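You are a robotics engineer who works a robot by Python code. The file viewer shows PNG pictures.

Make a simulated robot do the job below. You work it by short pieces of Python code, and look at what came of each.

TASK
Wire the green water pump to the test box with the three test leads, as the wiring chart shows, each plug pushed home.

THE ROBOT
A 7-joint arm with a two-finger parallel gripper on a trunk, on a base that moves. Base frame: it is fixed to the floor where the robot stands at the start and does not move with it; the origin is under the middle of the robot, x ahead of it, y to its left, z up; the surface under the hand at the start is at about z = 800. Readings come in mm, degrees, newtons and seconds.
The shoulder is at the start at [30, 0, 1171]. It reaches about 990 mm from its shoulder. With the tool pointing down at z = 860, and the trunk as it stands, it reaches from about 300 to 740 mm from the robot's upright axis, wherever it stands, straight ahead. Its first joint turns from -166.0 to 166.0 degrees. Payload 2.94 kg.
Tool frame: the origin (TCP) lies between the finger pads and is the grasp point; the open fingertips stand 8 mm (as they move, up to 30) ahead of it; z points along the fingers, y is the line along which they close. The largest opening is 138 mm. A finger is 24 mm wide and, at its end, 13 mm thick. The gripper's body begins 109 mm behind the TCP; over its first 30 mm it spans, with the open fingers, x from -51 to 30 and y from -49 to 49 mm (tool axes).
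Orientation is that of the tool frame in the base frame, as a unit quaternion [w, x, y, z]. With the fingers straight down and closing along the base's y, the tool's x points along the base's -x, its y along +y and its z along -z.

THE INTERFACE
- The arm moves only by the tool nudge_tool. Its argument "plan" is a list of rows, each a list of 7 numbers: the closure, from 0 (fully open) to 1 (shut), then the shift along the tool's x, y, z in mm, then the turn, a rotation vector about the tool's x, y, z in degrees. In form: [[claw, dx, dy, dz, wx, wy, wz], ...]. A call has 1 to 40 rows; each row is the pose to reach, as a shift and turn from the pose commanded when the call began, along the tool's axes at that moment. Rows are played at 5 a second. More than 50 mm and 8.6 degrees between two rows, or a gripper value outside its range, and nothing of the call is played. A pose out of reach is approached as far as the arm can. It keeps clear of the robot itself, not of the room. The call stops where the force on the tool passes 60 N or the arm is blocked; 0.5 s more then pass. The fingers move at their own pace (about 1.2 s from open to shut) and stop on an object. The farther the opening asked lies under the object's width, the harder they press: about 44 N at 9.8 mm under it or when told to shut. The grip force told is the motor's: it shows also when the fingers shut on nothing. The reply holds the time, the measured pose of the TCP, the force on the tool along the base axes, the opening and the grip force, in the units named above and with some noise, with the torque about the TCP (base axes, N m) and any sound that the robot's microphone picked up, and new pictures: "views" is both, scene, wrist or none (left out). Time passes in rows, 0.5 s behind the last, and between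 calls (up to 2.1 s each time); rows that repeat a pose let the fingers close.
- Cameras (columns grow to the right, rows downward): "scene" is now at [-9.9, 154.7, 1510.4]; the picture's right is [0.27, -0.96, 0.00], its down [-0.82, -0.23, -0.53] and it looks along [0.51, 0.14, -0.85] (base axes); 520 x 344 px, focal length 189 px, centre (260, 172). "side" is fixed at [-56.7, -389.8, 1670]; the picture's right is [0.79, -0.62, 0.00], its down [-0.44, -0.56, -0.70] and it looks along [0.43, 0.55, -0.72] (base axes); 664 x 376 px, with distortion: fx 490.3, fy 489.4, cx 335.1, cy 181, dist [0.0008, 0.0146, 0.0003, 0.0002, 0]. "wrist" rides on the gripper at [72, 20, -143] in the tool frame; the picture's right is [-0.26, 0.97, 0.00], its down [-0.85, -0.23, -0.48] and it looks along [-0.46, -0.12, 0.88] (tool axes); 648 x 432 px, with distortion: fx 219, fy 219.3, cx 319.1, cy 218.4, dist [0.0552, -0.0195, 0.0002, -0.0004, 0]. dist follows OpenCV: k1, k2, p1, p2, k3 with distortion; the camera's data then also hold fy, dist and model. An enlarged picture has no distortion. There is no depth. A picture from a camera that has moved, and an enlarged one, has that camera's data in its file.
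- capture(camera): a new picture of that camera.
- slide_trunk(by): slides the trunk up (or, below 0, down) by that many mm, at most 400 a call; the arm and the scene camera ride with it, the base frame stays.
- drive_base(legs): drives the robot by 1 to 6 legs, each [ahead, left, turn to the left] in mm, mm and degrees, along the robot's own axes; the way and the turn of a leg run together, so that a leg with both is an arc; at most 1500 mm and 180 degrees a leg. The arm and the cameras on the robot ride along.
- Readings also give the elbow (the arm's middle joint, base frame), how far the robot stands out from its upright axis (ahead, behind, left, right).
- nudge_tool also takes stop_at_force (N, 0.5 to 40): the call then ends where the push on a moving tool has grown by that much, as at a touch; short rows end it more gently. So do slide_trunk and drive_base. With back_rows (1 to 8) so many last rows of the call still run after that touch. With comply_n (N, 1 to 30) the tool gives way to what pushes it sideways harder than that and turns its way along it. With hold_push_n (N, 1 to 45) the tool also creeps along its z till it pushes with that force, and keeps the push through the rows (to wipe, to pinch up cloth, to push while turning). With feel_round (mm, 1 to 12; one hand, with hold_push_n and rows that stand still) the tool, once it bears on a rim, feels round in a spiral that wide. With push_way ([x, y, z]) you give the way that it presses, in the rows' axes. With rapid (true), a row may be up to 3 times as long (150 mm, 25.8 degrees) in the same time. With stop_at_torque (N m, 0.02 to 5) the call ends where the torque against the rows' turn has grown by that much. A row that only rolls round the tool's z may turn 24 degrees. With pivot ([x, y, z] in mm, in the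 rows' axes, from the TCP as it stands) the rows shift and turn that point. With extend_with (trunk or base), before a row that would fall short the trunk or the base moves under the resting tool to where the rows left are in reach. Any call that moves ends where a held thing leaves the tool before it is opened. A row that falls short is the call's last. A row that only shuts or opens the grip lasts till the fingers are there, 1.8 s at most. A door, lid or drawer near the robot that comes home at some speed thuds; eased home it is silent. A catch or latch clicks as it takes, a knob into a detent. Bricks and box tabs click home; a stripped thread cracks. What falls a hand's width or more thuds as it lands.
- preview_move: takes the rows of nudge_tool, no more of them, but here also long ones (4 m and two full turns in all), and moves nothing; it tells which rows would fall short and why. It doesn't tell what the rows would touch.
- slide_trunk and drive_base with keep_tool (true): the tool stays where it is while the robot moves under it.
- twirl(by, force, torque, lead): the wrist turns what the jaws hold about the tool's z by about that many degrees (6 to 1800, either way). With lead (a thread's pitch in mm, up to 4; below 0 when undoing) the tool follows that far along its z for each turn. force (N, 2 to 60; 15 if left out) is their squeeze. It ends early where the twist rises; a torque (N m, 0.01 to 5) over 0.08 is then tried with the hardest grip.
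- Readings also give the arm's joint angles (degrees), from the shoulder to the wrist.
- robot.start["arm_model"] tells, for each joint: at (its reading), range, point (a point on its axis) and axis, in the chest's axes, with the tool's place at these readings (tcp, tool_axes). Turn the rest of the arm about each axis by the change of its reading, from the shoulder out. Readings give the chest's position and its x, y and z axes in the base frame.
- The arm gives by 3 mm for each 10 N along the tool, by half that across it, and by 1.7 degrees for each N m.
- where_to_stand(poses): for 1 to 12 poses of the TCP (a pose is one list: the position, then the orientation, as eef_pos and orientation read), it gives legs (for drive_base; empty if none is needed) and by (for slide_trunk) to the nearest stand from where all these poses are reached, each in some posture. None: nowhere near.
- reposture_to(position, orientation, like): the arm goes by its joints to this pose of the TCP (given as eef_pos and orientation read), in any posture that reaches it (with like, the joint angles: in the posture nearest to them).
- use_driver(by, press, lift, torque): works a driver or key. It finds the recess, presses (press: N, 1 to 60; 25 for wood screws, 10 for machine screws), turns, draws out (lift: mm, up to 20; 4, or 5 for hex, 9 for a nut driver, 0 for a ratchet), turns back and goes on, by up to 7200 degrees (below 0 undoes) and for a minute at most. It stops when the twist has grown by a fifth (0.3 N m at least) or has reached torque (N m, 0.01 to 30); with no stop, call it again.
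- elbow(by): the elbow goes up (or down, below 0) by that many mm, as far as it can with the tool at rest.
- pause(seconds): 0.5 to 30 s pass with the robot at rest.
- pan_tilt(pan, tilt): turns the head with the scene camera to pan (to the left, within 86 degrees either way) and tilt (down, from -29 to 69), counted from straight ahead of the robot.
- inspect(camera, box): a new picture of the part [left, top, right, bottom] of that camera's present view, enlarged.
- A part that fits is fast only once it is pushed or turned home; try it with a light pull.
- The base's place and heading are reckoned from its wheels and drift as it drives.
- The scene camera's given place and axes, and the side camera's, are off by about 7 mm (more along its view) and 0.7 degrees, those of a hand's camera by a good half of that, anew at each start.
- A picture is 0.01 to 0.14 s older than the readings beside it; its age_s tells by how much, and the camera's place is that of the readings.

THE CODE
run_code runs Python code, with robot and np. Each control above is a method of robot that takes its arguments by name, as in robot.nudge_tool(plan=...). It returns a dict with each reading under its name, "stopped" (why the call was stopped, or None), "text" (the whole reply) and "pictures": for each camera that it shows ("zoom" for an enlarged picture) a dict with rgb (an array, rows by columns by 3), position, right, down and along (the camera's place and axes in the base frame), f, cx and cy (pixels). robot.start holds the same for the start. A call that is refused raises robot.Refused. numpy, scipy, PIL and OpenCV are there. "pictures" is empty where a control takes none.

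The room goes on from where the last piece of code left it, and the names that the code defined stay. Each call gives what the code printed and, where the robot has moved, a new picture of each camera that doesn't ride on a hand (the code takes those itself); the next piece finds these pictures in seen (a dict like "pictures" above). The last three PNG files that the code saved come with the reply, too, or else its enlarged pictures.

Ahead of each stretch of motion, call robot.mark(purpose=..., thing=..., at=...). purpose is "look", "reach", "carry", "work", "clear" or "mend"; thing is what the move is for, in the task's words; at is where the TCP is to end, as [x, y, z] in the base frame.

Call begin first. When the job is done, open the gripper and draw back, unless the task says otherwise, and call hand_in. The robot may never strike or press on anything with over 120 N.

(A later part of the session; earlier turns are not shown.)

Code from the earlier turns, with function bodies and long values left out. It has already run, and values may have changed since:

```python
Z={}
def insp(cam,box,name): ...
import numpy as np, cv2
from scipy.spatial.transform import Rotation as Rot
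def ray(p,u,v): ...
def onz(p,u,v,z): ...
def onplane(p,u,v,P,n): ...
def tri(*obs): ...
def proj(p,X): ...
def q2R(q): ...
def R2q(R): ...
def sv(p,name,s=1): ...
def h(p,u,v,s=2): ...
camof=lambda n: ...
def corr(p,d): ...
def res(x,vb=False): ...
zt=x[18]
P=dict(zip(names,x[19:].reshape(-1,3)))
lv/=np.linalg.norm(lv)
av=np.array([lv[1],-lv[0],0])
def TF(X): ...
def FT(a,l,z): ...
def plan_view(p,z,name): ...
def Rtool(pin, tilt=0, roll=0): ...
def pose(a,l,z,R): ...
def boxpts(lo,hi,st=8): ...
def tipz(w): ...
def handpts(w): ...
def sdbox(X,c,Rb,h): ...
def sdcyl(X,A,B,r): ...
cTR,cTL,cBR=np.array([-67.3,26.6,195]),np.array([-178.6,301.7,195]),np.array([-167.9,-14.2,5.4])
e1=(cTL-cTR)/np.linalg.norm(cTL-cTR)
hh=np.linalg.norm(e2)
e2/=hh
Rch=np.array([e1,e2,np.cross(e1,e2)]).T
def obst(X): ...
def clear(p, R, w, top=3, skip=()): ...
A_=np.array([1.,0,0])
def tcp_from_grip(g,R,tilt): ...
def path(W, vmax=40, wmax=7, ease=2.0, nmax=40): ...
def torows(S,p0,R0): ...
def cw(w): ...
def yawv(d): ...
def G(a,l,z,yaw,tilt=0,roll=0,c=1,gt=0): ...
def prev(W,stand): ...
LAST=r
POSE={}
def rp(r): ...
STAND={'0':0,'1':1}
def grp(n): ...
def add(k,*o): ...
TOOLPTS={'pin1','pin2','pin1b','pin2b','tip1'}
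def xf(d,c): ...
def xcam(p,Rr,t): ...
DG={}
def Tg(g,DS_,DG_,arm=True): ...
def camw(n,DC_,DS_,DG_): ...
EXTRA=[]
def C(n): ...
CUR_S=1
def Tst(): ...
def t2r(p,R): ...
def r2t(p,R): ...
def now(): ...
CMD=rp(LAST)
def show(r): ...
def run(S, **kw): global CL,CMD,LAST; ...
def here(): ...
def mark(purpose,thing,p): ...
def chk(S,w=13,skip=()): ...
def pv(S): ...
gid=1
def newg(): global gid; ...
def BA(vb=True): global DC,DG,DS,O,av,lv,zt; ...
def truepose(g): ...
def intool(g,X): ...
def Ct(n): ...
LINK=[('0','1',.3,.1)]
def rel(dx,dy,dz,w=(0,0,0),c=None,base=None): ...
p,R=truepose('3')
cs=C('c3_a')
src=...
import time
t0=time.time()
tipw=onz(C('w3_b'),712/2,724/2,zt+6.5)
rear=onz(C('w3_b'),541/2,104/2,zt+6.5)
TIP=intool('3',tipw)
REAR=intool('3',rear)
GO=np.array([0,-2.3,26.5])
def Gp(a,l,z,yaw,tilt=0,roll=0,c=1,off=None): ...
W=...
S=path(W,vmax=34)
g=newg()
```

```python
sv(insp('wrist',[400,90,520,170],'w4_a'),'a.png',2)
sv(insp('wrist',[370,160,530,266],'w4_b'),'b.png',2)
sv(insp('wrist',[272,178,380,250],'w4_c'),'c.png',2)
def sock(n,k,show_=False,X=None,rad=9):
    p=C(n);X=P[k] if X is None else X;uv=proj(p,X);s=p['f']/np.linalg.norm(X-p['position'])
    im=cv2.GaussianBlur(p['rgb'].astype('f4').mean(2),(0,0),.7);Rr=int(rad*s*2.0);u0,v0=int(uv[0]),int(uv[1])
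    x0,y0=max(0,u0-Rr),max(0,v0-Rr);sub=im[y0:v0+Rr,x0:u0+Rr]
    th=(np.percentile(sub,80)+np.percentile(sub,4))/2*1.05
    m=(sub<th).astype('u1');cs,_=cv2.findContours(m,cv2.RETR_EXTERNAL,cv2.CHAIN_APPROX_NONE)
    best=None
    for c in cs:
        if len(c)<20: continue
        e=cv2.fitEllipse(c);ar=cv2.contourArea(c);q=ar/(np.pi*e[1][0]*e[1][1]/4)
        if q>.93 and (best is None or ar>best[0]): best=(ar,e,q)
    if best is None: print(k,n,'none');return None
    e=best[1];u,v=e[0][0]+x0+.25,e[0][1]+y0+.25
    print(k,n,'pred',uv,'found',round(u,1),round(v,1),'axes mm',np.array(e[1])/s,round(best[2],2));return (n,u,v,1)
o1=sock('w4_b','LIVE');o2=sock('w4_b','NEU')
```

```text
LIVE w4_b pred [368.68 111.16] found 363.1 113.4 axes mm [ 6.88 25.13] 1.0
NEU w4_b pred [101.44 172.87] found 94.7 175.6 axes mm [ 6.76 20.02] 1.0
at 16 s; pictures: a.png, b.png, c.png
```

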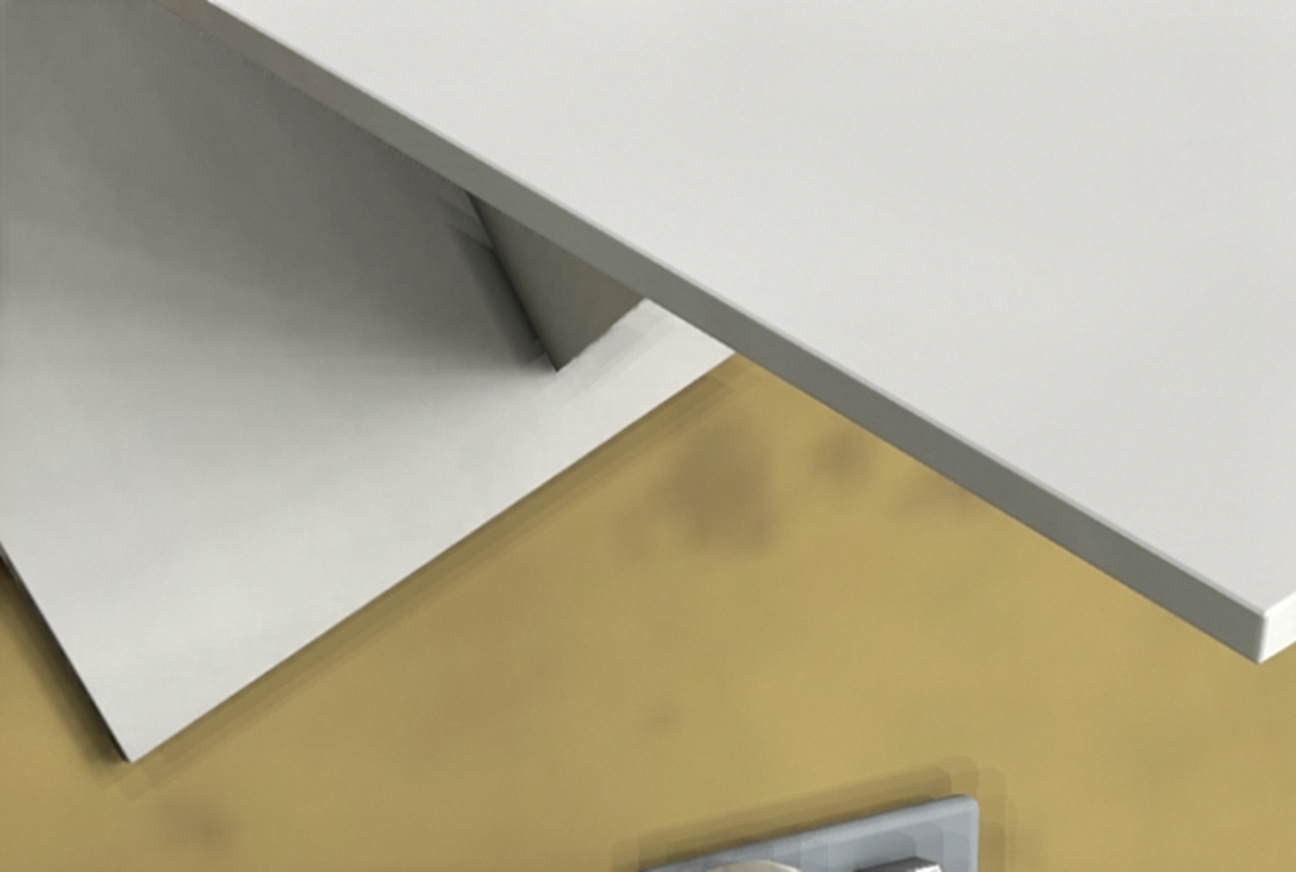

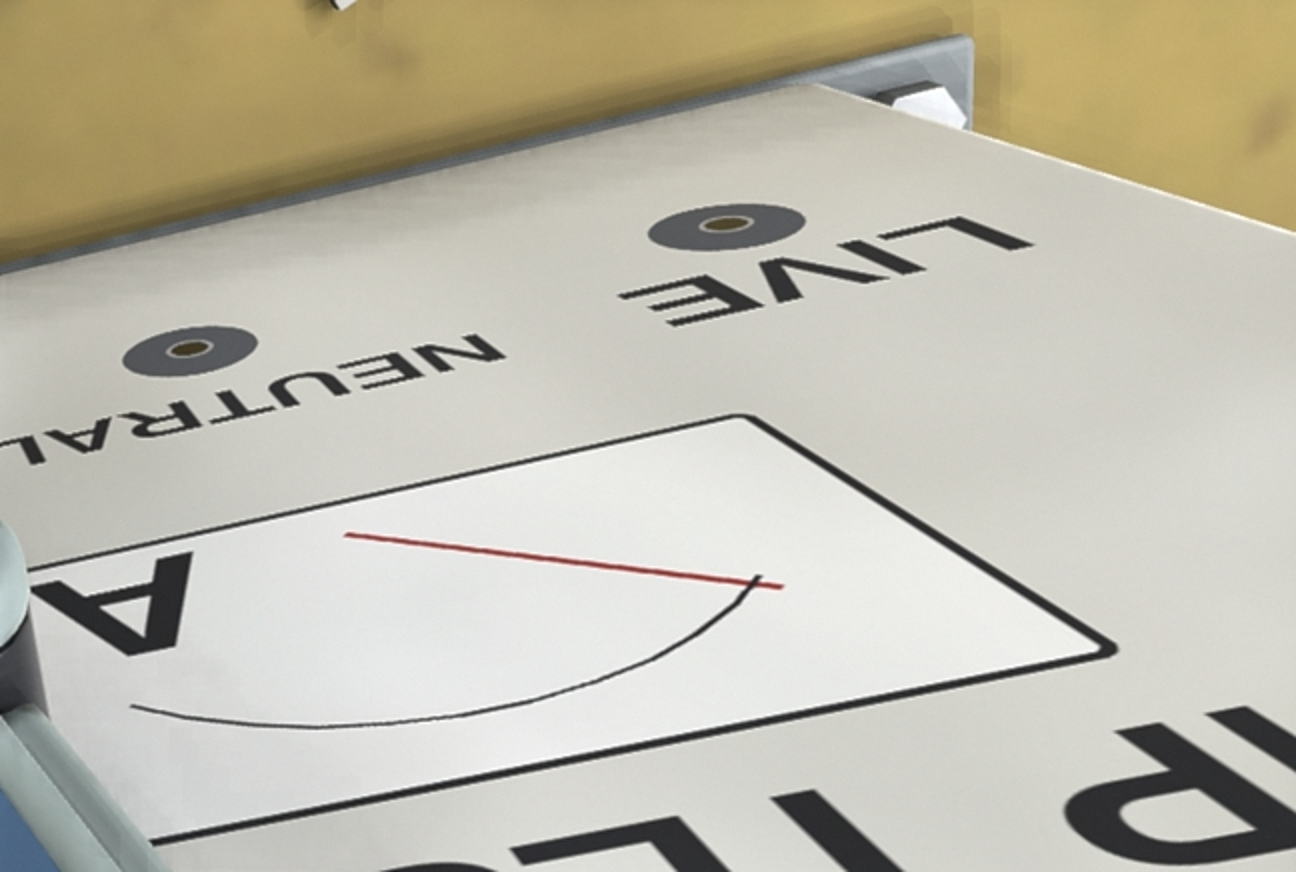

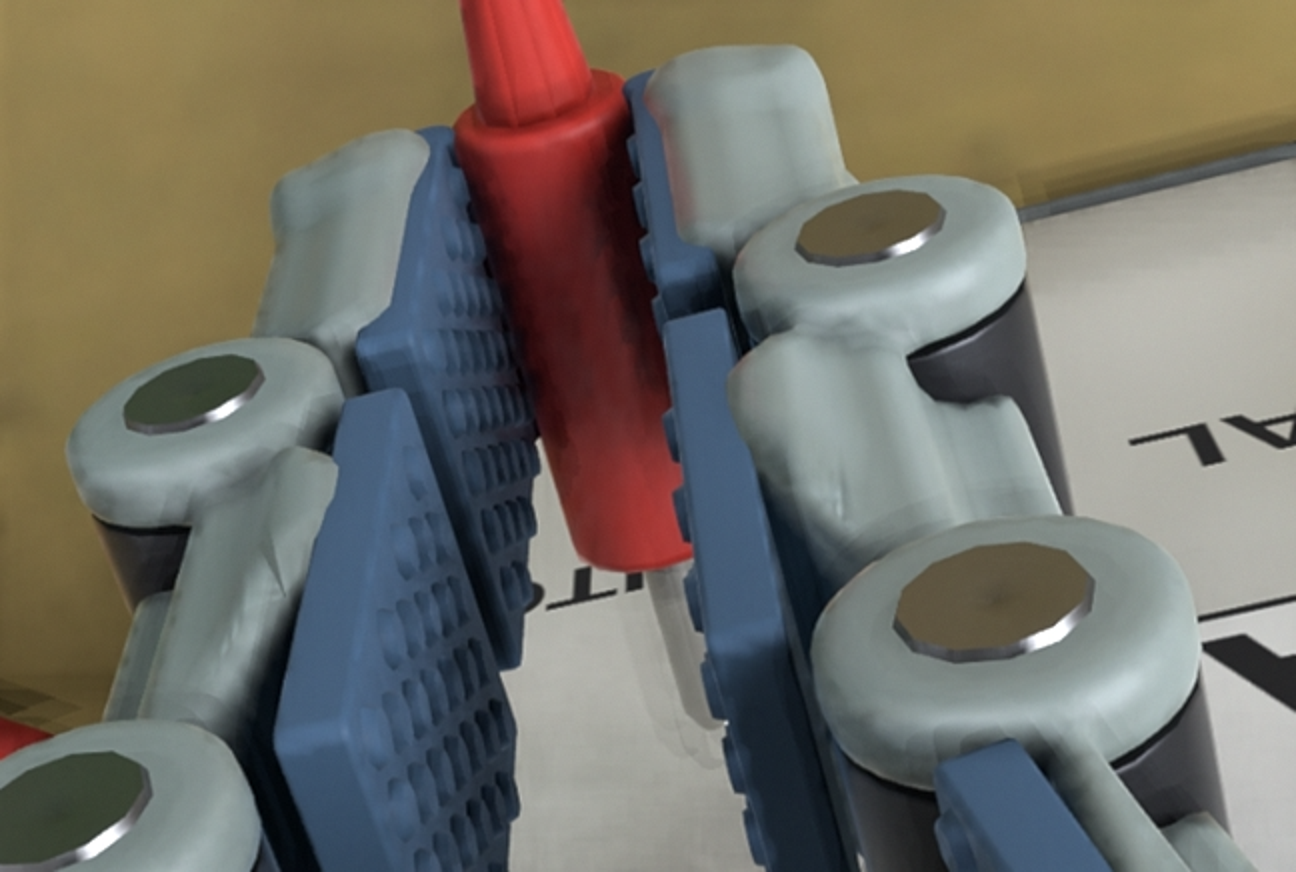

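```python
add('LIVE',o1);add('NEU',o2);add('chTR',('w4_a',1265,617,2));add('chBase',('w4_a',131,763,2));add('metTL',('w4_b',1113,651,2))
for k,a,b,x in(('q1',(457,369),(870,227),(14,17,-6)),('q2',(513,393),(194,394),(14,-22,-6)),('q1b',(459,311),(995,600),(14,18,-46)),('q2b',(520,337),(55,808),(14,-23,-46))):
    add(k,('s4_a',)+a+(2,),('w4_c',)+b+(2,));P[k]=np.array(x,float);TOOLPTS.add(k)
EXTRA.append(lambda Q,z_,TG:[(Q['q1'][0]-Q['pin1'][0])/.3,(Q['q2'][0]-Q['pin2'][0])/.3,(Q['q1b'][0]-Q['pin1b'][0])/.3,(Q['q2b'][0]-Q['pin2b'][0])/.3,(np.linalg.norm(Q['q1']-Q['q1b'])-np.linalg.norm(Q['pin1']-Q['pin1b']))/.3])
BA()
for k in('q1','q2','q1b','q2b','pin1','pin1b'): print(k,P[k])
b0=onz(C('w4_a'),557/2,373/2,zt+2.5);n_=e1[0]*av+e1[1]*lv
b1=onplane(C('w4_a'),647/2,298/2,b0,n_);print('brace',TF(b0),TF(b1),'chart rear corner',TF(onz(C('w4_a'),630,331.5,P['chTR'][2]-1.5)),TF(P['chTR']))
tipw=onz(C('w3_b'),712/2,724/2,zt+6.5);TIP=intool('3',tipw);print(TIP)
```

```text
boxBR w1_a [-1.47  0.27]
pTR s_pump [-0.82 -1.05]
tabBR c_hand [1.07 1.95]
tabBR W0 [1.11 0.69]
cost 31.4 zt 800.3 {'scene': array([-4.63, -3.81, -4.23,  0.67, -0.14, -0.28]), 'side': array([ 1.46,  1.17, -4.27, -0.11,  0.1 ,  0.36]), 'wrist': array([-3.58,  1.62, -0.67, -0.21,  0.1 , -0.1 ])} {1: array([-1.23,  3.19,  0.03,  0.05, -0.01, -0.61])} yaw 15.601564377711437
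0 [ 0.44 -0.07  0.56 -0.05 -0.14  0.  ]
1 [ 0.39 -0.04  0.49  0.07 -0.13 -0.03]
2 [-0.73 -2.02 -0.79 -0.18  0.05 -0.03]
3 [-0.61 -1.46 -0.48 -0.17  0.04 -0.  ]
4 [ 0.01  1.81 -0.88 -0.03  0.13  0.04]
q1 [ 13.78  16.53 -11.23]
q2 [ 13.79 -22.31 -11.47]
q1b [ 13.97  17.56 -51.25]
q2b [ 14.07 -23.48 -51.14]
pin1 [ 13.73  83.17 -29.06]
pin1b [ 13.99  83.87 -69.07]
brace [-59.91  93.68   2.5 ] [-68.04  90.39  27.78] chart rear corner [-64.91  28.81 193.69] [-67.28  27.72 195.19]
[-37.94  -2.58  26.23]
at 16 s; pictures: none, as the robot has not moved
```

```python
def camB(p): return np.array([p['right'],p['down'],p['along']]).T
for n in Z:
    if camof(n)=='wrist':
        p,R=POSE[grp(n)];q=Z[n]
        print(n,q['position'],R.T@(q['position']-p),np.degrees(Rot.from_matrix(R.T@camB(q)).as_rotvec()))
for i in range(4):
    r=robot.capture(camera='wrist');q=r['pictures']['wrist'];print(q['position'],np.degrees(Rot.from_matrix(camB(q)).as_rotvec()),[k for k in r if k not in('pictures',)])
print(r['text'])
for n in('c_box','c_pump','c_chart','c1_box','c1_pl','c2_a','c3_a'): print(n,Z[n]['position'],np.degrees(Rot.from_matrix(camB(Z[n])).as_rotvec()))
```

```text
w_a [ 333.6 -211.5 1300.8] [  72.78   22.18 -141.31] [-19.9  -26.11 102.82]
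w_b [ 333.6 -211.5 1300.8] [  72.78   22.18 -141.31] [-19.9  -26.11 102.82]
w_c [ 333.6 -211.5 1300.8] [  72.78   22.18 -141.31] [-19.9  -26.11 102.82]
w_f1 [ 333.6 -211.5 1300.8] [  72.78   22.18 -141.31] [-19.9  -26.11 102.82]
w_f2 [ 333.6 -211.5 1300.8] [  72.78   22.18 -141.31] [-19.9  -26.11 102.82]
W0 [ 333.6 -211.5 1300.8] [  72.78   22.18 -141.31] [-19.9  -26.11 102.82]
w_leg [ 333.6 -211.5 1300.8] [  72.78   22.18 -141.31] [-19.9  -26.11 102.82]
W1 [ 339.1   93.9 1300.3] [  73.53   21.39 -139.65] [-20.04 -26.21 102.69]
w1_a [ 339.1   93.9 1300.3] [  73.53   21.39 -139.65] [-20.04 -26.21 102.69]
w1_b [ 339.1   93.9 1300.3] [  73.53   21.39 -139.65] [-20.04 -26.21 102.69]
W2 [ 559.4  513.2 1027.8] [  72.49   19.54 -142.1 ] [-19.86 -26.06 102.67]
w2_a [ 559.4  513.2 1027.8] [  72.49   19.54 -142.1 ] [-19.86 -26.06 102.67]
w2_b [ 559.4  513.2 1027.8] [  72.49   19.54 -142.1 ] [-19.86 -26.06 102.67]
w3_a [565.5 517.8 973.5] [  73.62   19.58 -139.7 ] [-19.93 -26.21 102.63]
w3_b [565.5 517.8 973.5] [  73.62   19.58 -139.7 ] [-19.93 -26.21 102.63]
w3_c [565.5 517.8 973.5] [  73.62   19.58 -139.7 ] [-19.93 -26.21 102.63]
W4 [ 404.4  235.8 1103.7] [  72.63   18.58 -142.84] [-19.95 -25.92 102.86]
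w4_a [ 404.4  235.8 1103.7] [  72.63   18.58 -142.84] [-19.95 -25.92 102.85]
w4_b [ 404.4  235.8 1103.7] [  72.63   18.58 -142.84] [-19.95 -25.92 102.85]
w4_c [ 404.4  235.8 1103.7] [  72.63   18.58 -142.84] [-19.95 -25.92 102.85]
[ 404.4  235.8 1103.7] [112.53 115.89  21.24] ['stopped', 'text', 'taken']
[ 404.4  235.8 1103.7] [112.53 115.89  21.24] ['stopped', 'text', 'taken']
[ 404.4  235.8 1103.7] [112.53 115.89  21.24] ['stopped', 'text', 'taken']
[ 404.4  235.8 1103.7] [112.53 115.89  21.24] ['stopped', 'text', 'taken']
taken
c_box [  -9.9  154.7 1510.4] [-121.63   92.26  -26.17]
c_pump [  -9.9  154.7 1510.4] [-121.63   92.26  -26.17]
c_chart [  -9.9  154.7 1510.4] [-121.63   92.26  -26.17]
c1_box [ -90.5  352.5 1510.4] [-131.77   73.74  -20.91]
c1_pl [ -90.5  352.5 1510.4] [-131.77   73.74  -20.91]
c2_a [ -90.5  353.1 1510.4] [-131.78   73.73  -20.91]
c3_a [ -90.5  353.1 1510.4] [-131.78   73.73  -20.91]
at 16 s; pictures: none, as the robot has not moved
```

```python
MP=np.array([72,20,-143.]);MR=Rot.from_rotvec(np.radians([-19.94,-26.1,102.73])).as_matrix()
def campose(q):
    U,_,V=np.linalg.svd(camB(q));R=U@V@MR.T;return q['position']-R@MP,R
for g,n in(('0','W0'),('1','W1'),('2','W2'),('3','w3_a'),('4','W4')):
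    print(g,POSE[g][0]-campose(Z[n])[0]);POSE[g]=campose(Z[n])
def newg():
    global gid
    gid+=1;g=str(gid);Z['W'+g]=robot.capture(camera='wrist')['pictures']['wrist'];POSE[g]=campose(Z['W'+g]);STAND[g]=CUR_S
    print('group',g,'cam-derived minus commanded',POSE[g][0]-CMD[0]);return g
LINK[:]=[('0','1',.7,.1),('2','3',1.2,.15)]
EXTRA.append(lambda Q,z_,TG:[(Q['q1'][1]+Q['q2'][1])/1.5,(Q['q1b'][1]+Q['q2b'][1])/1.5])
BA()
for k in('q1','q2','q1b','q2b','pin1','pin2','pin1b','tip1'): print(k,P[k])
for k in('LIVE','NEU','CAP','chTR'): print(k,P[k],TF(P[k]))
tipw=onz(C('w3_b'),712/2,724/2,zt+6.5);TIP=intool('3',tipw);print(TIP,intool('3',onz(C('w3_b'),541/2,104/2,zt+6.5)))
print(POSE['4'][0]-CMD[0])
```

```text
0 [ 0.88 -2.07  1.71]
1 [ 1.54 -0.95  3.18]
2 [-0.64  0.5   0.97]
3 [-0.99  1.24  3.19]
4 [0.56 1.35 0.23]
boxBR c_box [-1.29  0.01]
boxBR w1_a [-1.38  0.27]
pTR s_pump [-0.95 -1.02]
tabBR c_hand [1.13 1.93]
tabBR W0 [1.16 0.68]
cost 27.0 zt 799.4 {'scene': array([-5.74, -3.63, -1.61,  0.62, -0.11, -0.24]), 'side': array([ 0.94,  2.13,  0.04, -0.11,  0.08,  0.37]), 'wrist': array([-1.74,  0.12,  0.73, -0.16,  0.08, -0.06])} {1: array([-0.52,  2.77,  0.15,  0.02, -0.  , -0.61])} yaw 15.569035513950599
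0 [ 0.24 -0.34  0.3  -0.07 -0.15  0.  ]
1 [ 0.36 -0.02  0.52 -0.   -0.11 -0.03]
2 [-0.86 -1.18 -0.54 -0.06  0.02 -0.03]
3 [-0.77 -0.45  0.51 -0.07  0.02  0.  ]
4 [-0.17  1.2  -0.89 -0.04  0.13  0.01]
q1 [13.31 19.57 -9.72]
q2 [ 13.3  -19.2  -10.03]
q1b [ 13.49  20.7  -49.59]
q2b [ 13.57 -20.3  -49.58]
pin1 [ 13.28  82.88 -29.13]
pin2 [ 13.28 -82.78 -29.13]
pin1b [ 13.52  83.57 -69.  ]
tip1 [11.34 69.54  7.99]
LIVE [465.33 379.27 858.65] [-0.03 71.72 59.21]
NEU [484.61 310.19 858.65] [ 0.    0.   59.22]
CAP [503.92 241.08 858.65] [  0.05 -71.75  59.21]
chTR [412.69 318.97 993.88] [-66.93  27.76 194.44]
[-38.92  -0.08  24.88] [12.36  0.5  25.18]
[ 0.84  1.22 -2.32]
at 16 s; pictures: none, as the robot has not moved
```

```python
ct=Ct('w4_c');print('pad corners',onplane(ct,628/2,80/2,[11.3,0,0],[1,0,0]),onplane(ct,448/2,127/2,[11.3,0,0],[1,0,0]),onplane(ct,519/2,667/2,[-11.3,0,0],[1,0,0]))
b0=TF(onz(C('w4_a'),557/2,373/2,zt+2.5));b2=TF(onz(C('W2'),616,126,zt+2.5));print(b0,b2)
nh=np.array([e1[1],-e1[0],0]) # horizontal, toward the box
def sdtri(X,b):
    d=X-b;u=d@nh;w=d@e1;z=d[:,2]
    e=(u+0.35*z)/np.hypot(1,.35);e2_=(-u-140+0.57*z)/np.hypot(1,.57)
    inpl=np.maximum(np.maximum(e,e2_),0);return np.hypot(inpl,np.maximum(np.abs(w)-2,0))
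_obst=obst
def obst(X):
    d=_obst(X);d['brace']=np.minimum(sdtri(X,b0),sdtri(X,b2));return d
def tipz(w): return float(np.interp(w,[0,13,36,60,138],[27,28,29,28,8]))
GO=np.array([0,0,25.])
for tilt in(0,-2):
  for roll in(-50,-55,-60,-65,-70,-75):
    print(tilt,roll,clear(*Gp(-45,71.7,59.2,0,tilt,roll)[:2],13,3))
```

```text
pad corners [11.3   6.33 28.44] [11.3  -6.44 28.25] [-11.3   -7.14  -6.03]
[-59.84  93.31   2.5 ] [-130.16  260.26    2.5 ]
0 -50 [(0.3, 'cam', 'chart'), (15.1, 'fing', 'brace'), (28.3, 'cam', 'brace')]
0 -55 [(10.1, 'cam', 'chart'), (15.0, 'fing', 'brace'), (23.8, 'cam', 'brace')]
0 -60 [(15.0, 'fing', 'brace'), (19.2, 'cam', 'brace'), (20.0, 'cam', 'chart')]
0 -65 [(14.9, 'fing', 'brace'), (15.7, 'cam', 'brace'), (29.7, 'cam', 'chart')]
0 -70 [(12.6, 'cam', 'brace'), (14.7, 'fing', 'brace'), (31.0, 'fing', 'box')]
0 -75 [(9.1, 'cam', 'brace'), (14.5, 'fing', 'brace'), (31.0, 'fing', 'box')]
-2 -50 [(5.4, 'cam', 'chart'), (15.0, 'fing', 'brace'), (28.2, 'fing', 'box')]
-2 -55 [(15.0, 'fing', 'brace'), (15.5, 'cam', 'chart'), (28.5, 'fing', 'box')]
-2 -60 [(15.1, 'fing', 'brace'), (25.5, 'cam', 'chart'), (26.5, 'cam', 'brace')]
-2 -65 [(15.0, 'fing', 'brace'), (23.3, 'cam', 'brace'), (28.9, 'fing', 'box')]
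-2 -70 [(15.0, 'fing', 'brace'), (20.1, 'cam', 'brace'), (29.1, 'fing', 'box')]
-2 -75 [(14.7, 'fing', 'brace'), (16.3, 'cam', 'brace'), (29.2, 'fing', 'box')]
at 16 s; pictures: none, as the robot has not moved
```

```python
def sync(g):
    global CMD
    Rr,t=xf(DG[g],POSE[g][0]) if g in DG else (np.eye(3),np.zeros(3))
    CMD=(Rr@POSE[g][0]+t,Rr@POSE[g][1])
sync('4');print(here()[0]+here()[1]@GO,here()[0]+here()[1]@TIP)
W=[here(),Gp(-45,25,132,0,-8),Gp(-45,100,118,0,-6,-18),Gp(-45,108,88,0,-4,-48),Gp(-47,71.7,59.2,0,0,-61)]
S=path(W,vmax=24,wmax=5.5);chk(S);pv(S)
for p,R,c in S: print((p+R@GO).round(0),round((p+R@TIP)[0],1),clear(p,R,13,2))
```

```text
[-44.3  -71.36 128.88] [ -5.61 -71.3  124.72]
19 rows; least clearance [((13.1, 'fing', 'brace'), 18), ((13.4, 'fing', 'brace'), 17), ((14.0, 'fing', 'chart'), 3)]
every row is in reach
[-44. -66. 129.] -5.7 [(21.9, 'fing', 'box'), (55.6, 'body', 'box')]
[-45. -49. 131.] -6.0 [(21.5, 'fing', 'box'), (44.9, 'fing', 'chart')]
[-45. -26. 132.] -6.2 [(21.2, 'fing', 'box'), (25.5, 'fing', 'chart')]
[-45.  -3. 132.] -6.4 [(14.0, 'fing', 'chart'), (21.0, 'fing', 'box')]
[-45.  20. 132.] -6.4 [(14.1, 'fing', 'chart'), (21.0, 'fing', 'box')]
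[-45.  42. 131.] -6.4 [(14.1, 'fing', 'chart'), (20.9, 'fing', 'box')]
[-45.  63. 128.] -6.4 [(16.2, 'fing', 'chart'), (20.9, 'fing', 'box')]
[-45.  82. 125.] -6.3 [(21.1, 'fing', 'box'), (25.1, 'fing', 'chart')]
[-45.  95. 121.] -6.3 [(21.8, 'fing', 'box'), (32.2, 'fing', 'chart')]
[-45. 102. 116.] -6.3 [(22.4, 'fing', 'box'), (36.8, 'fing', 'chart')]
[-45. 105. 112.] -6.3 [(22.9, 'fing', 'box'), (38.5, 'fing', 'brace')]
[-45. 107. 107.] -6.2 [(24.4, 'fing', 'box'), (38.3, 'fing', 'brace')]
[-45. 109. 103.] -6.2 [(26.3, 'fing', 'box'), (35.5, 'cam', 'chart')]
[-45. 109.  97.] -6.2 [(27.2, 'cam', 'chart'), (27.4, 'fing', 'box')]
[-45. 108.  91.] -6.2 [(19.7, 'cam', 'chart'), (28.2, 'fing', 'box')]
[-45. 104.  83.] -6.3 [(15.2, 'cam', 'chart'), (28.9, 'fing', 'box')]
[-46.  90.  72.] -7.1 [(16.2, 'cam', 'chart'), (20.6, 'fing', 'brace')]
[-47.  76.  62.] -7.8 [(13.4, 'fing', 'brace'), (19.3, 'cam', 'chart')]
[-47.  72.  59.] -8.1 [(13.1, 'fing', 'brace'), (16.5, 'cam', 'brace')]
at 16 s; pictures: scene, side
```

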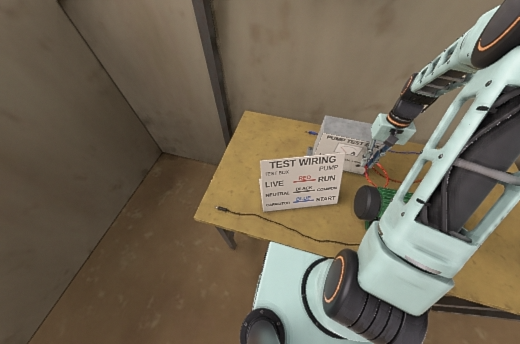

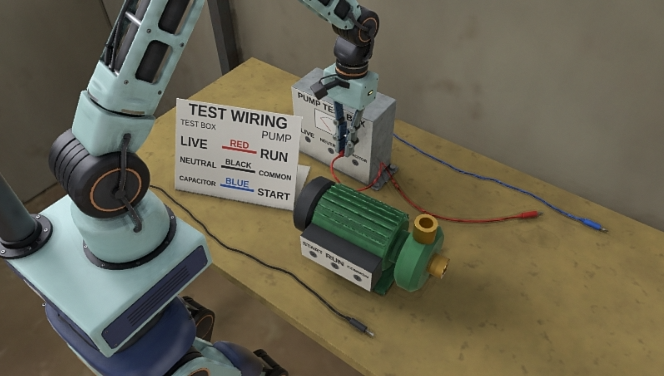

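```python
W=[here(),Gp(-47.5,25,133,0,-9),Gp(-48,100,118,0,-7,-18),Gp(-48,108,88,0,-5,-48),Gp(-47,71.7,59.2,0,0,-61)]
S=path(W,vmax=22,wmax=5);chk(S)
r=run(S);g=newg()
sv(Z['W'+g],'a.png',2)
sv(insp('wrist',[272,178,380,250],'w5_a'),'b.png',2)
sv(insp('side',[275,105,385,167],'s5_a'),'c.png',2)
```

```text
20 rows; least clearance [((12.0, 'fing', 'chart'), 6), ((12.3, 'fing', 'chart'), 5), ((12.6, 'fing', 'chart'), 4)]
err [ 0.99 -1.19  1.48] [ 0.3  -0.51 -0.11]
{'t': 20.0, 'stopped': None, 'eef_pos': [413.8, 388.6, 872.0], 'wrist_force': [-0.8, -0.4, -0.6], 'ft_torque': [0.01, -0.01, -0.01], 'gripper_width': 12.7, 'gripper_force': 44.5, 'joint angles': [-47.1, 66.8, -20.9, 87.0, -31.5, 69.1, 55.0], 'trunk travel left (down, up)': [-391.0, 63.0]}
["joints allow a turn about the tool's z of: [170.0, -250.0]"]
group 5 cam-derived minus commanded [1.94 0.07 1.6 ]
at 20 s; pictures: scene, side, a.png, b.png, c.png
```

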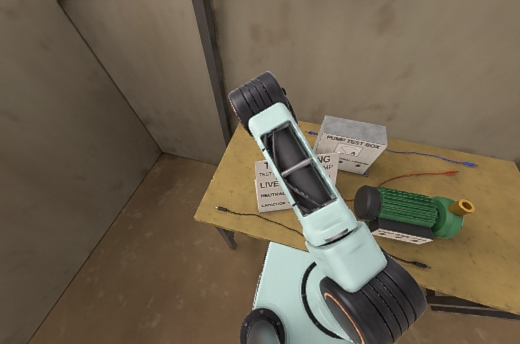

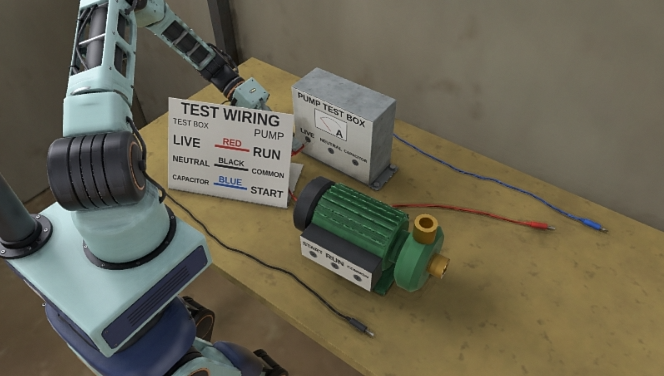

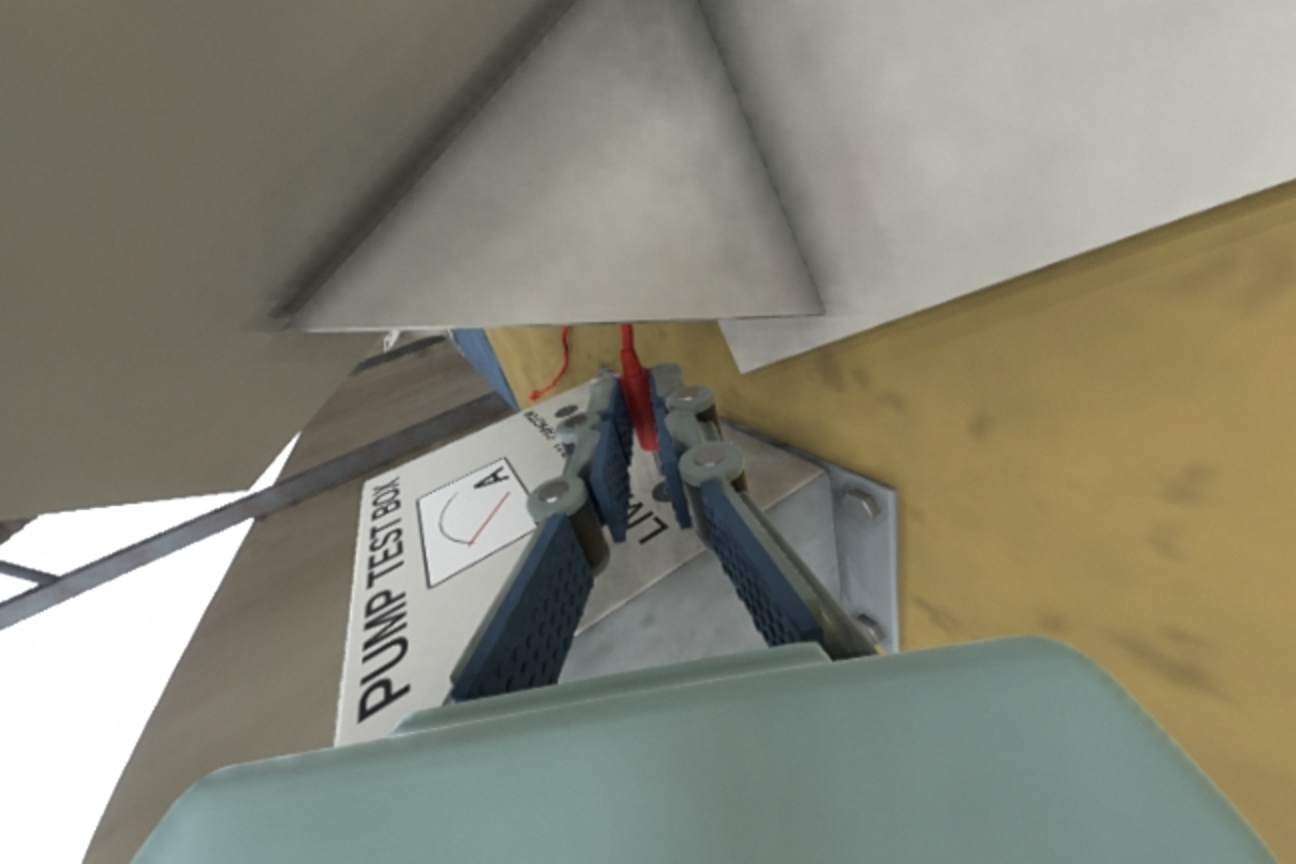

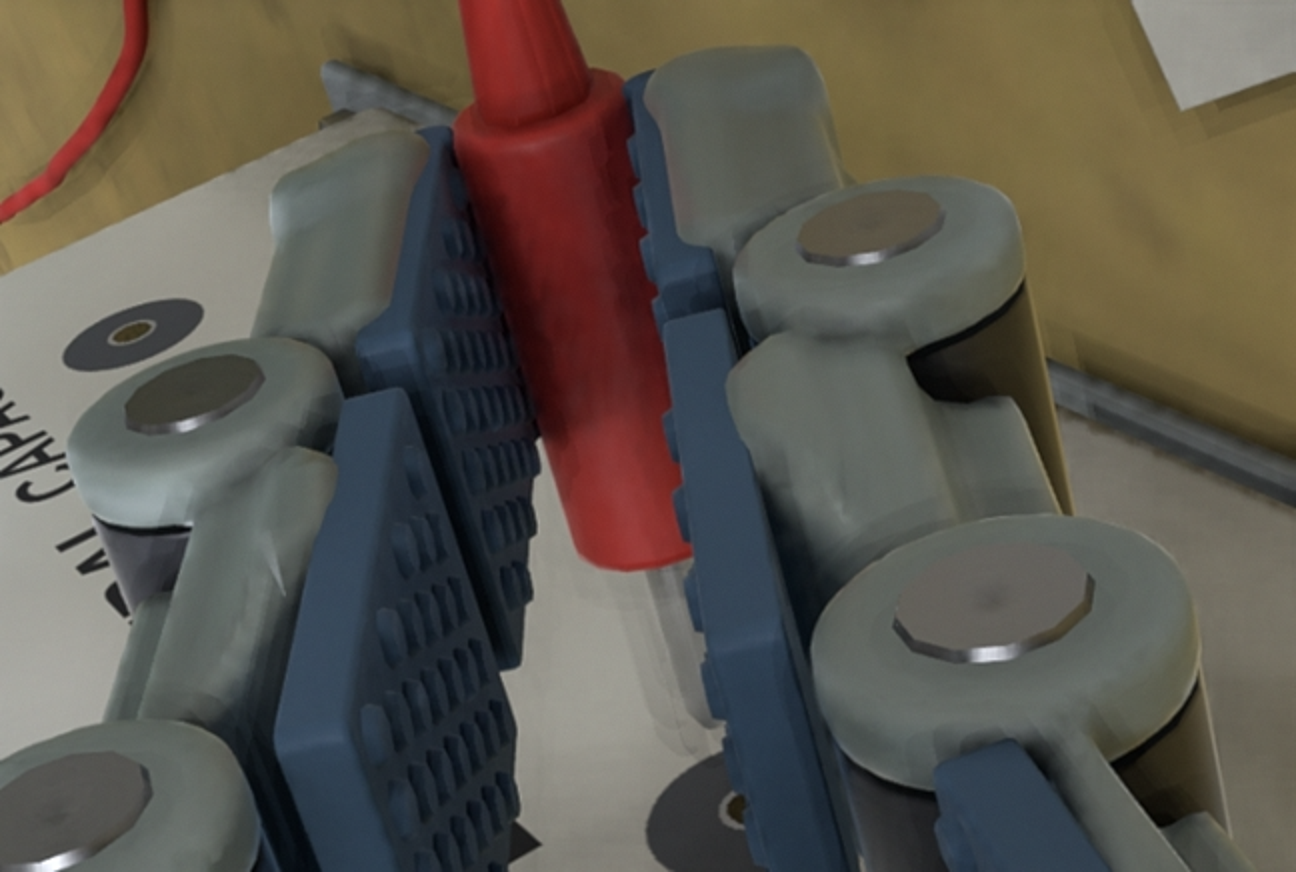

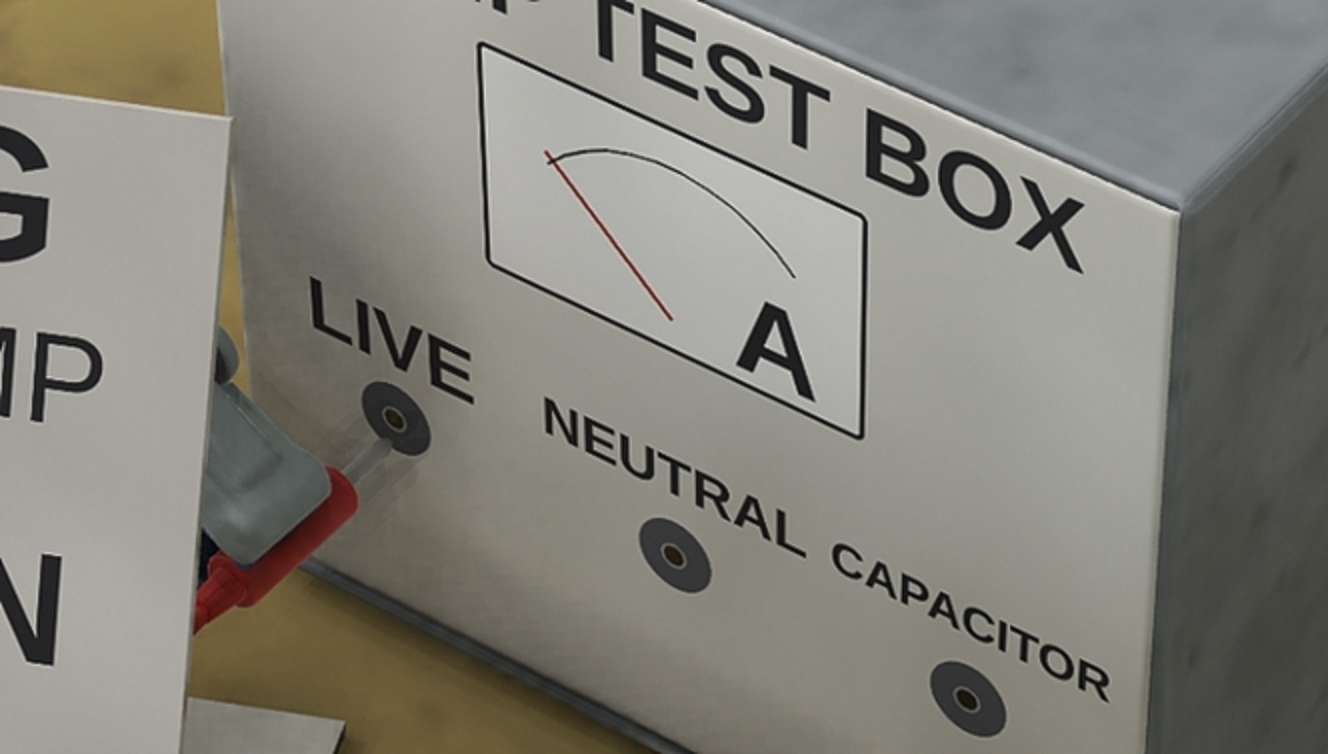

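```python
sv(insp('side',[130,20,330,220],'s5_b'),'a.png',2)
sv(insp('side',[155,85,315,220],'s5_c'),'b.png',2)
sv(insp('wrist',[190,205,330,375],'w5_b'),'c.png',2)
print(LAST['elbow'],TF(LAST['elbow']))
```

```text
[158.4, 516.8, 1284.9] [-258.79  286.59  485.47]
at 20 s; pictures: a.png, b.png, c.png
```

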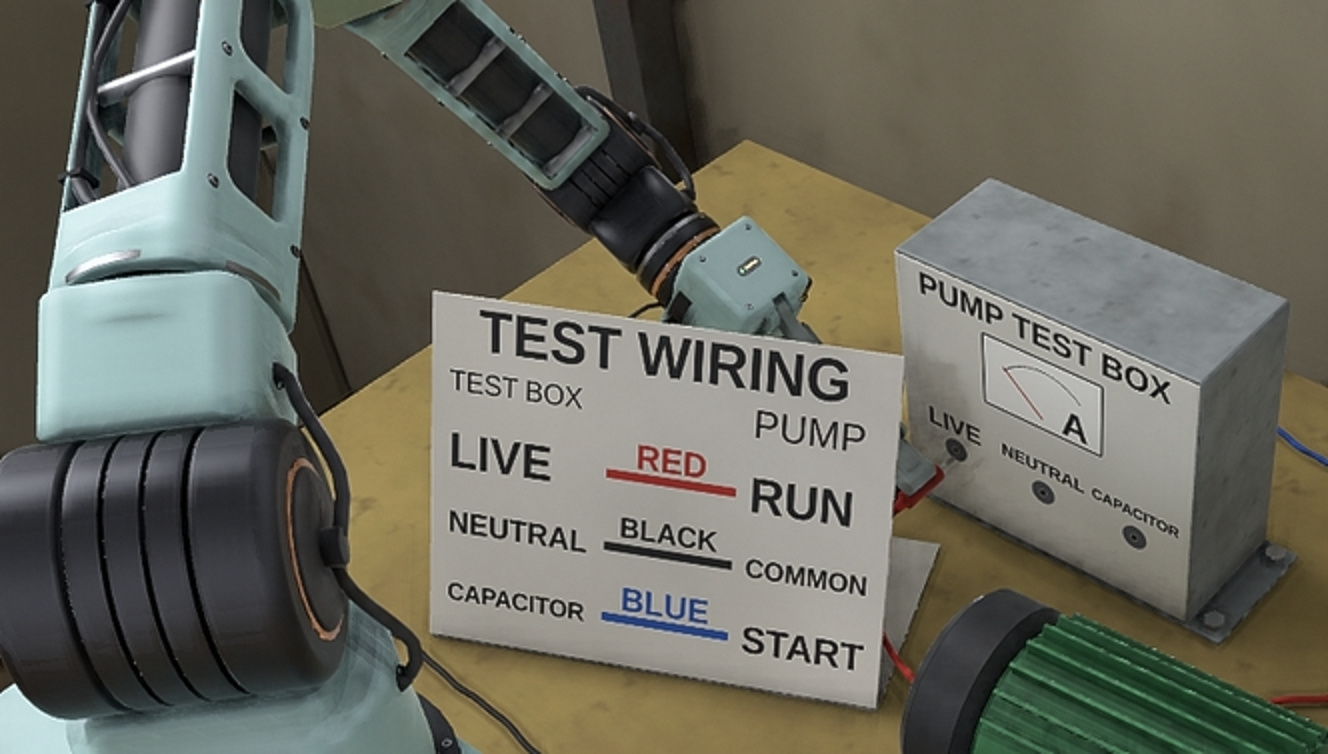

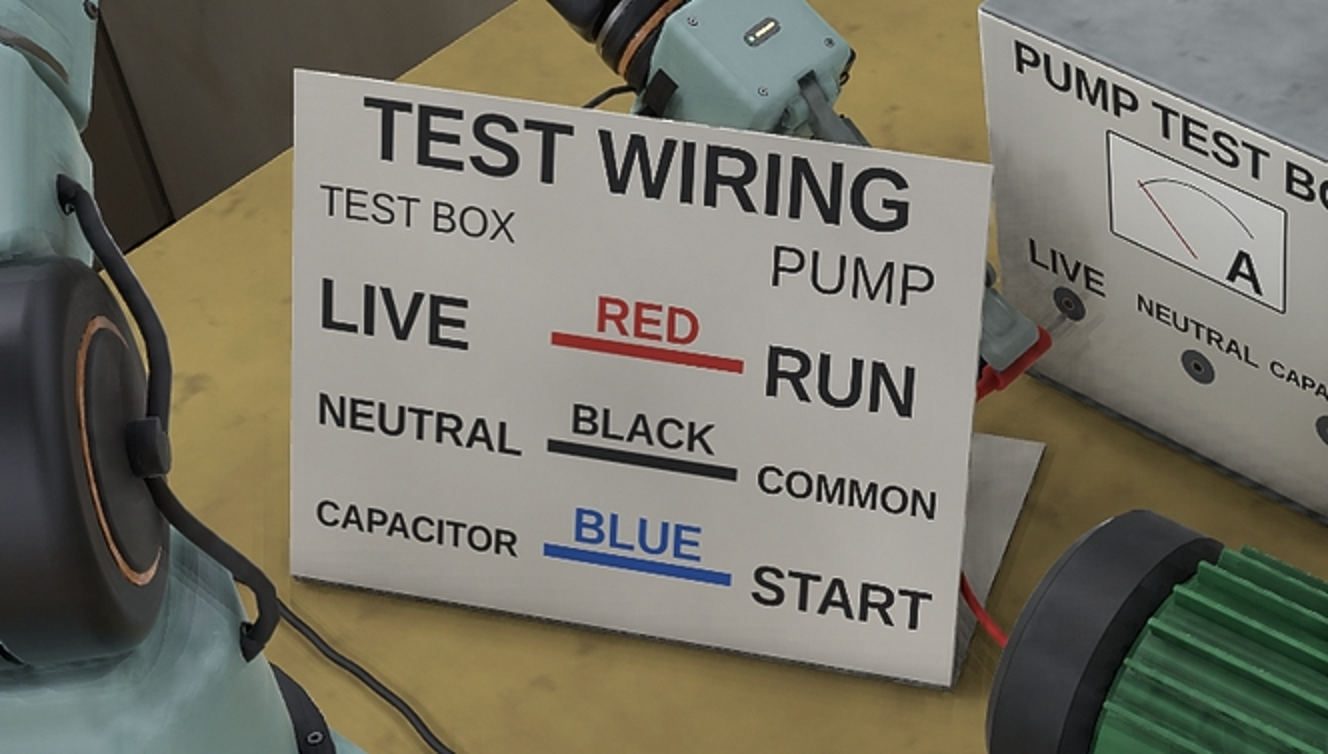

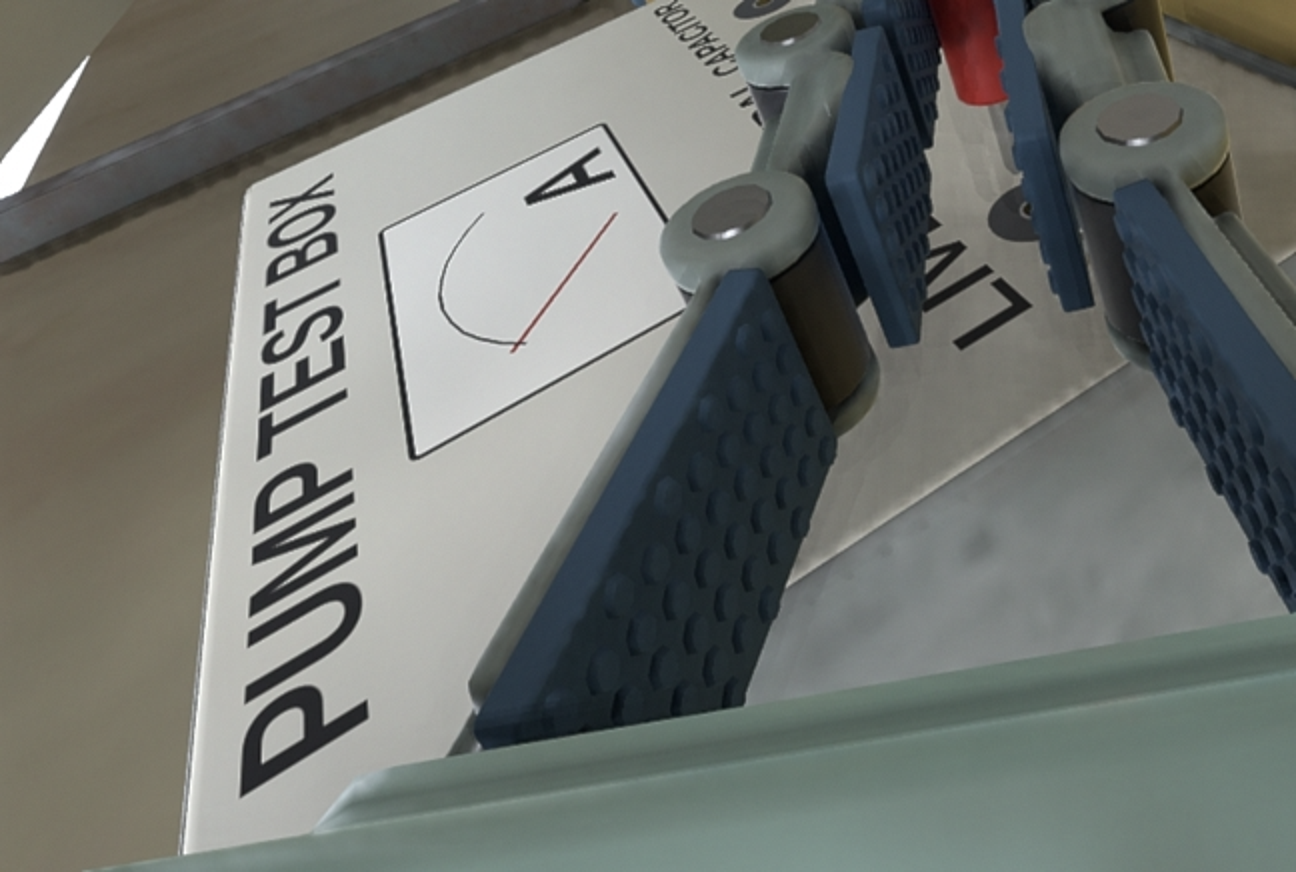

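```python
cs=C('s5_c')
nTR=TF(onz(cs,993/2,165/2,P['chTR'][2]));nTL=TF(onz(cs,295/2,68/2,P['chTR'][2]));nBR=TF(onz(cs,951/2,685/2,P['chBR'][2]));nBL=TF(onz(cs,291/2,575/2,P['chBR'][2]))
print(nTR,nTL,nBR,nBL,'was',TF(P['chTR']),TF(P['chBR']),np.degrees(np.arctan2(*(nTL-nTR)[:2])))
add('CAP',('w5_a',133.5,334,2),('s5_a',968,699,2));add('LIVE',('w5_a',744,808,2),('s5_a',396.5,418.5,2));add('NEU',('s5_a',675,555,2))
add('metTL',('w5_b',412,459,2),('s5_a',480,42,2));add('metBR',('w5_b',604,124,2),('s5_a',862,438,2));add('boxTR',('w5_b',247,188,2))
add('tipR',('w5_a',712,724,2),('s5_a',391,443,2));P['tipR']=TIP.copy();TOOLPTS.add('tipR')
add('rearR',('w5_a',541,104,2),('s5_a',227,581,2));P['rearR']=TIP+[51.5,0,0];TOOLPTS.add('rearR')
BA()
print('tip',P['tipR'],P['rearR'],'from table',intool('3',onz(C('w3_b'),712/2,724/2,zt+6.5)))
print('socket in tool',intool('5',P['LIVE']),'axis in tool',truepose('5')[1].T@av)
print(proj(C('w5_a'),P['LIVE'])*2,proj(C('s5_a'),P['LIVE'])*2)
```

```text
[-70.91  46.89 194.44] [-189.3   321.62  194.44] [-170.96    3.44    3.58] [-290.35  277.5     3.58] was [-66.93  27.76 194.44] [-168.07  -14.22    3.58] -23.31266793866211
boxBR c_box [-1.26  0.02]
boxBR w1_a [-1.37  0.24]
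pTR s_pump [-0.95 -1.03]
tabBR c_hand [1.15 1.96]
tabBR W0 [1.18 0.68]
cost 29.8 zt 800.0 {'scene': array([-5.61, -4.  , -1.53,  0.62, -0.1 , -0.24]), 'side': array([ 0.64,  1.9 ,  0.19, -0.1 ,  0.11,  0.36]), 'wrist': array([-1.59,  0.06,  0.56, -0.16,  0.02, -0.06])} {1: array([-0.5 ,  2.59,  0.15,  0.02, -0.  , -0.61])} yaw 15.557658818312774
1 [ 0.61  0.21  0.69  0.03 -0.12 -0.02]
2 [-0.75 -1.15 -0.32 -0.06  0.02 -0.02]
3 [-0.62 -0.43  0.74 -0.08  0.02  0.01]
4 [ 0.12  1.24 -0.53 -0.03  0.1   0.03]
5 [-1.23 -0.77 -1.37 -0.23 -0.1  -0.09]
tip [-40.55  -0.45  27.52] [11.86  0.24 26.82] from table [-38.65  -0.1   24.56]
socket in tool [-46.62   0.55  24.3 ] axis in tool [-1.    0.01  0.  ]
[744.67 807.09] [396.17 417.55]
at 20 s; pictures: none, as the robot has not moved
```

```python
def setchart(TRn,TLn,BRn):
    global cTR,cTL,cBR,e1,e2,hh,Rch,nh,b0,b2
    old=(cTR.copy(),e1.copy(),nh.copy())
    cTR,cTL,cBR=TRn,TLn,BRn
    e1=(cTL-cTR);e1[2]=0;e1/=np.linalg.norm(e1);e2=cTR-cBR;e2=e2-e1*(e2@e1);hh=np.linalg.norm(e2);e2/=hh
    Rch=np.array([e1,e2,np.cross(e1,e2)]).T;nh=np.array([e1[1],-e1[0],0])
    mv=lambda b:np.r_[(cTR+e1*((b-old[0])@old[1])+nh*((b-old[0])@old[2]))[:2],b[2]]
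    b0,b2=mv(b0),mv(b2)
setchart(nTR,nTL,nBR)
def align(tip,axis,sock_t,n_t,gap):
    # pose (table frame) that puts the tool-frame tip gap mm before the socket, its axis along n_t
    p,R,c=here();a=R@(axis/np.linalg.norm(axis));rv=np.cross(a,n_t);R2=Rot.from_rotvec(rv).as_matrix()@R
    print('turn',np.degrees(rv),'tip-socket now',p+R@tip-sock_t)
    return (sock_t-gap*n_t-R2@tip,R2,c)
sync('5')
ax=np.array([-1,-0.007,0.007])
tg=align(P['tipR'],ax,TF(P['LIVE']),A_,2.2)
S=path([here(),tg],vmax=2.5,ease=1)+[tg];chk(S)
mark('work','red test lead',tg[0]+A_*20);r=run(S);g=newg()
sv(insp('wrist',[272,178,380,250],'w6_a'),'a.png',2)
sv(insp('side',[265,110,375,172],'s6_a'),'b.png',3)
```

```text
turn [-0.    0.77  0.83] tip-socket now [-6.08 -3.27 -0.75]
4 rows; least clearance [((16.9, 'fing', 'brace'), 0), ((18.7, 'fing', 'brace'), 1), ((19.6, 'fing', 'brace'), 2)]
err [ 1.36 -0.4   2.66] [0.1  0.18 0.17]
{'t': 20.9, 'stopped': None, 'eef_pos': [417.7, 392.3, 874.7], 'wrist_force': [0.2, 0.3, 0.3], 'ft_torque': [0.0, -0.02, 0.0], 'gripper_width': 12.7, 'gripper_force': 43.9, 'joint angles': [-47.0, 66.8, -20.7, 86.3, -31.9, 69.6, 53.8], 'trunk travel left (down, up)': [-391.0, 63.0]}
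["joints allow a turn about the tool's z of: [180.0, -240.0]"]
group 6 cam-derived minus commanded [-0.05 -0.35  1.7 ]
at 21 s; pictures: scene, side, a.png, b.png
```

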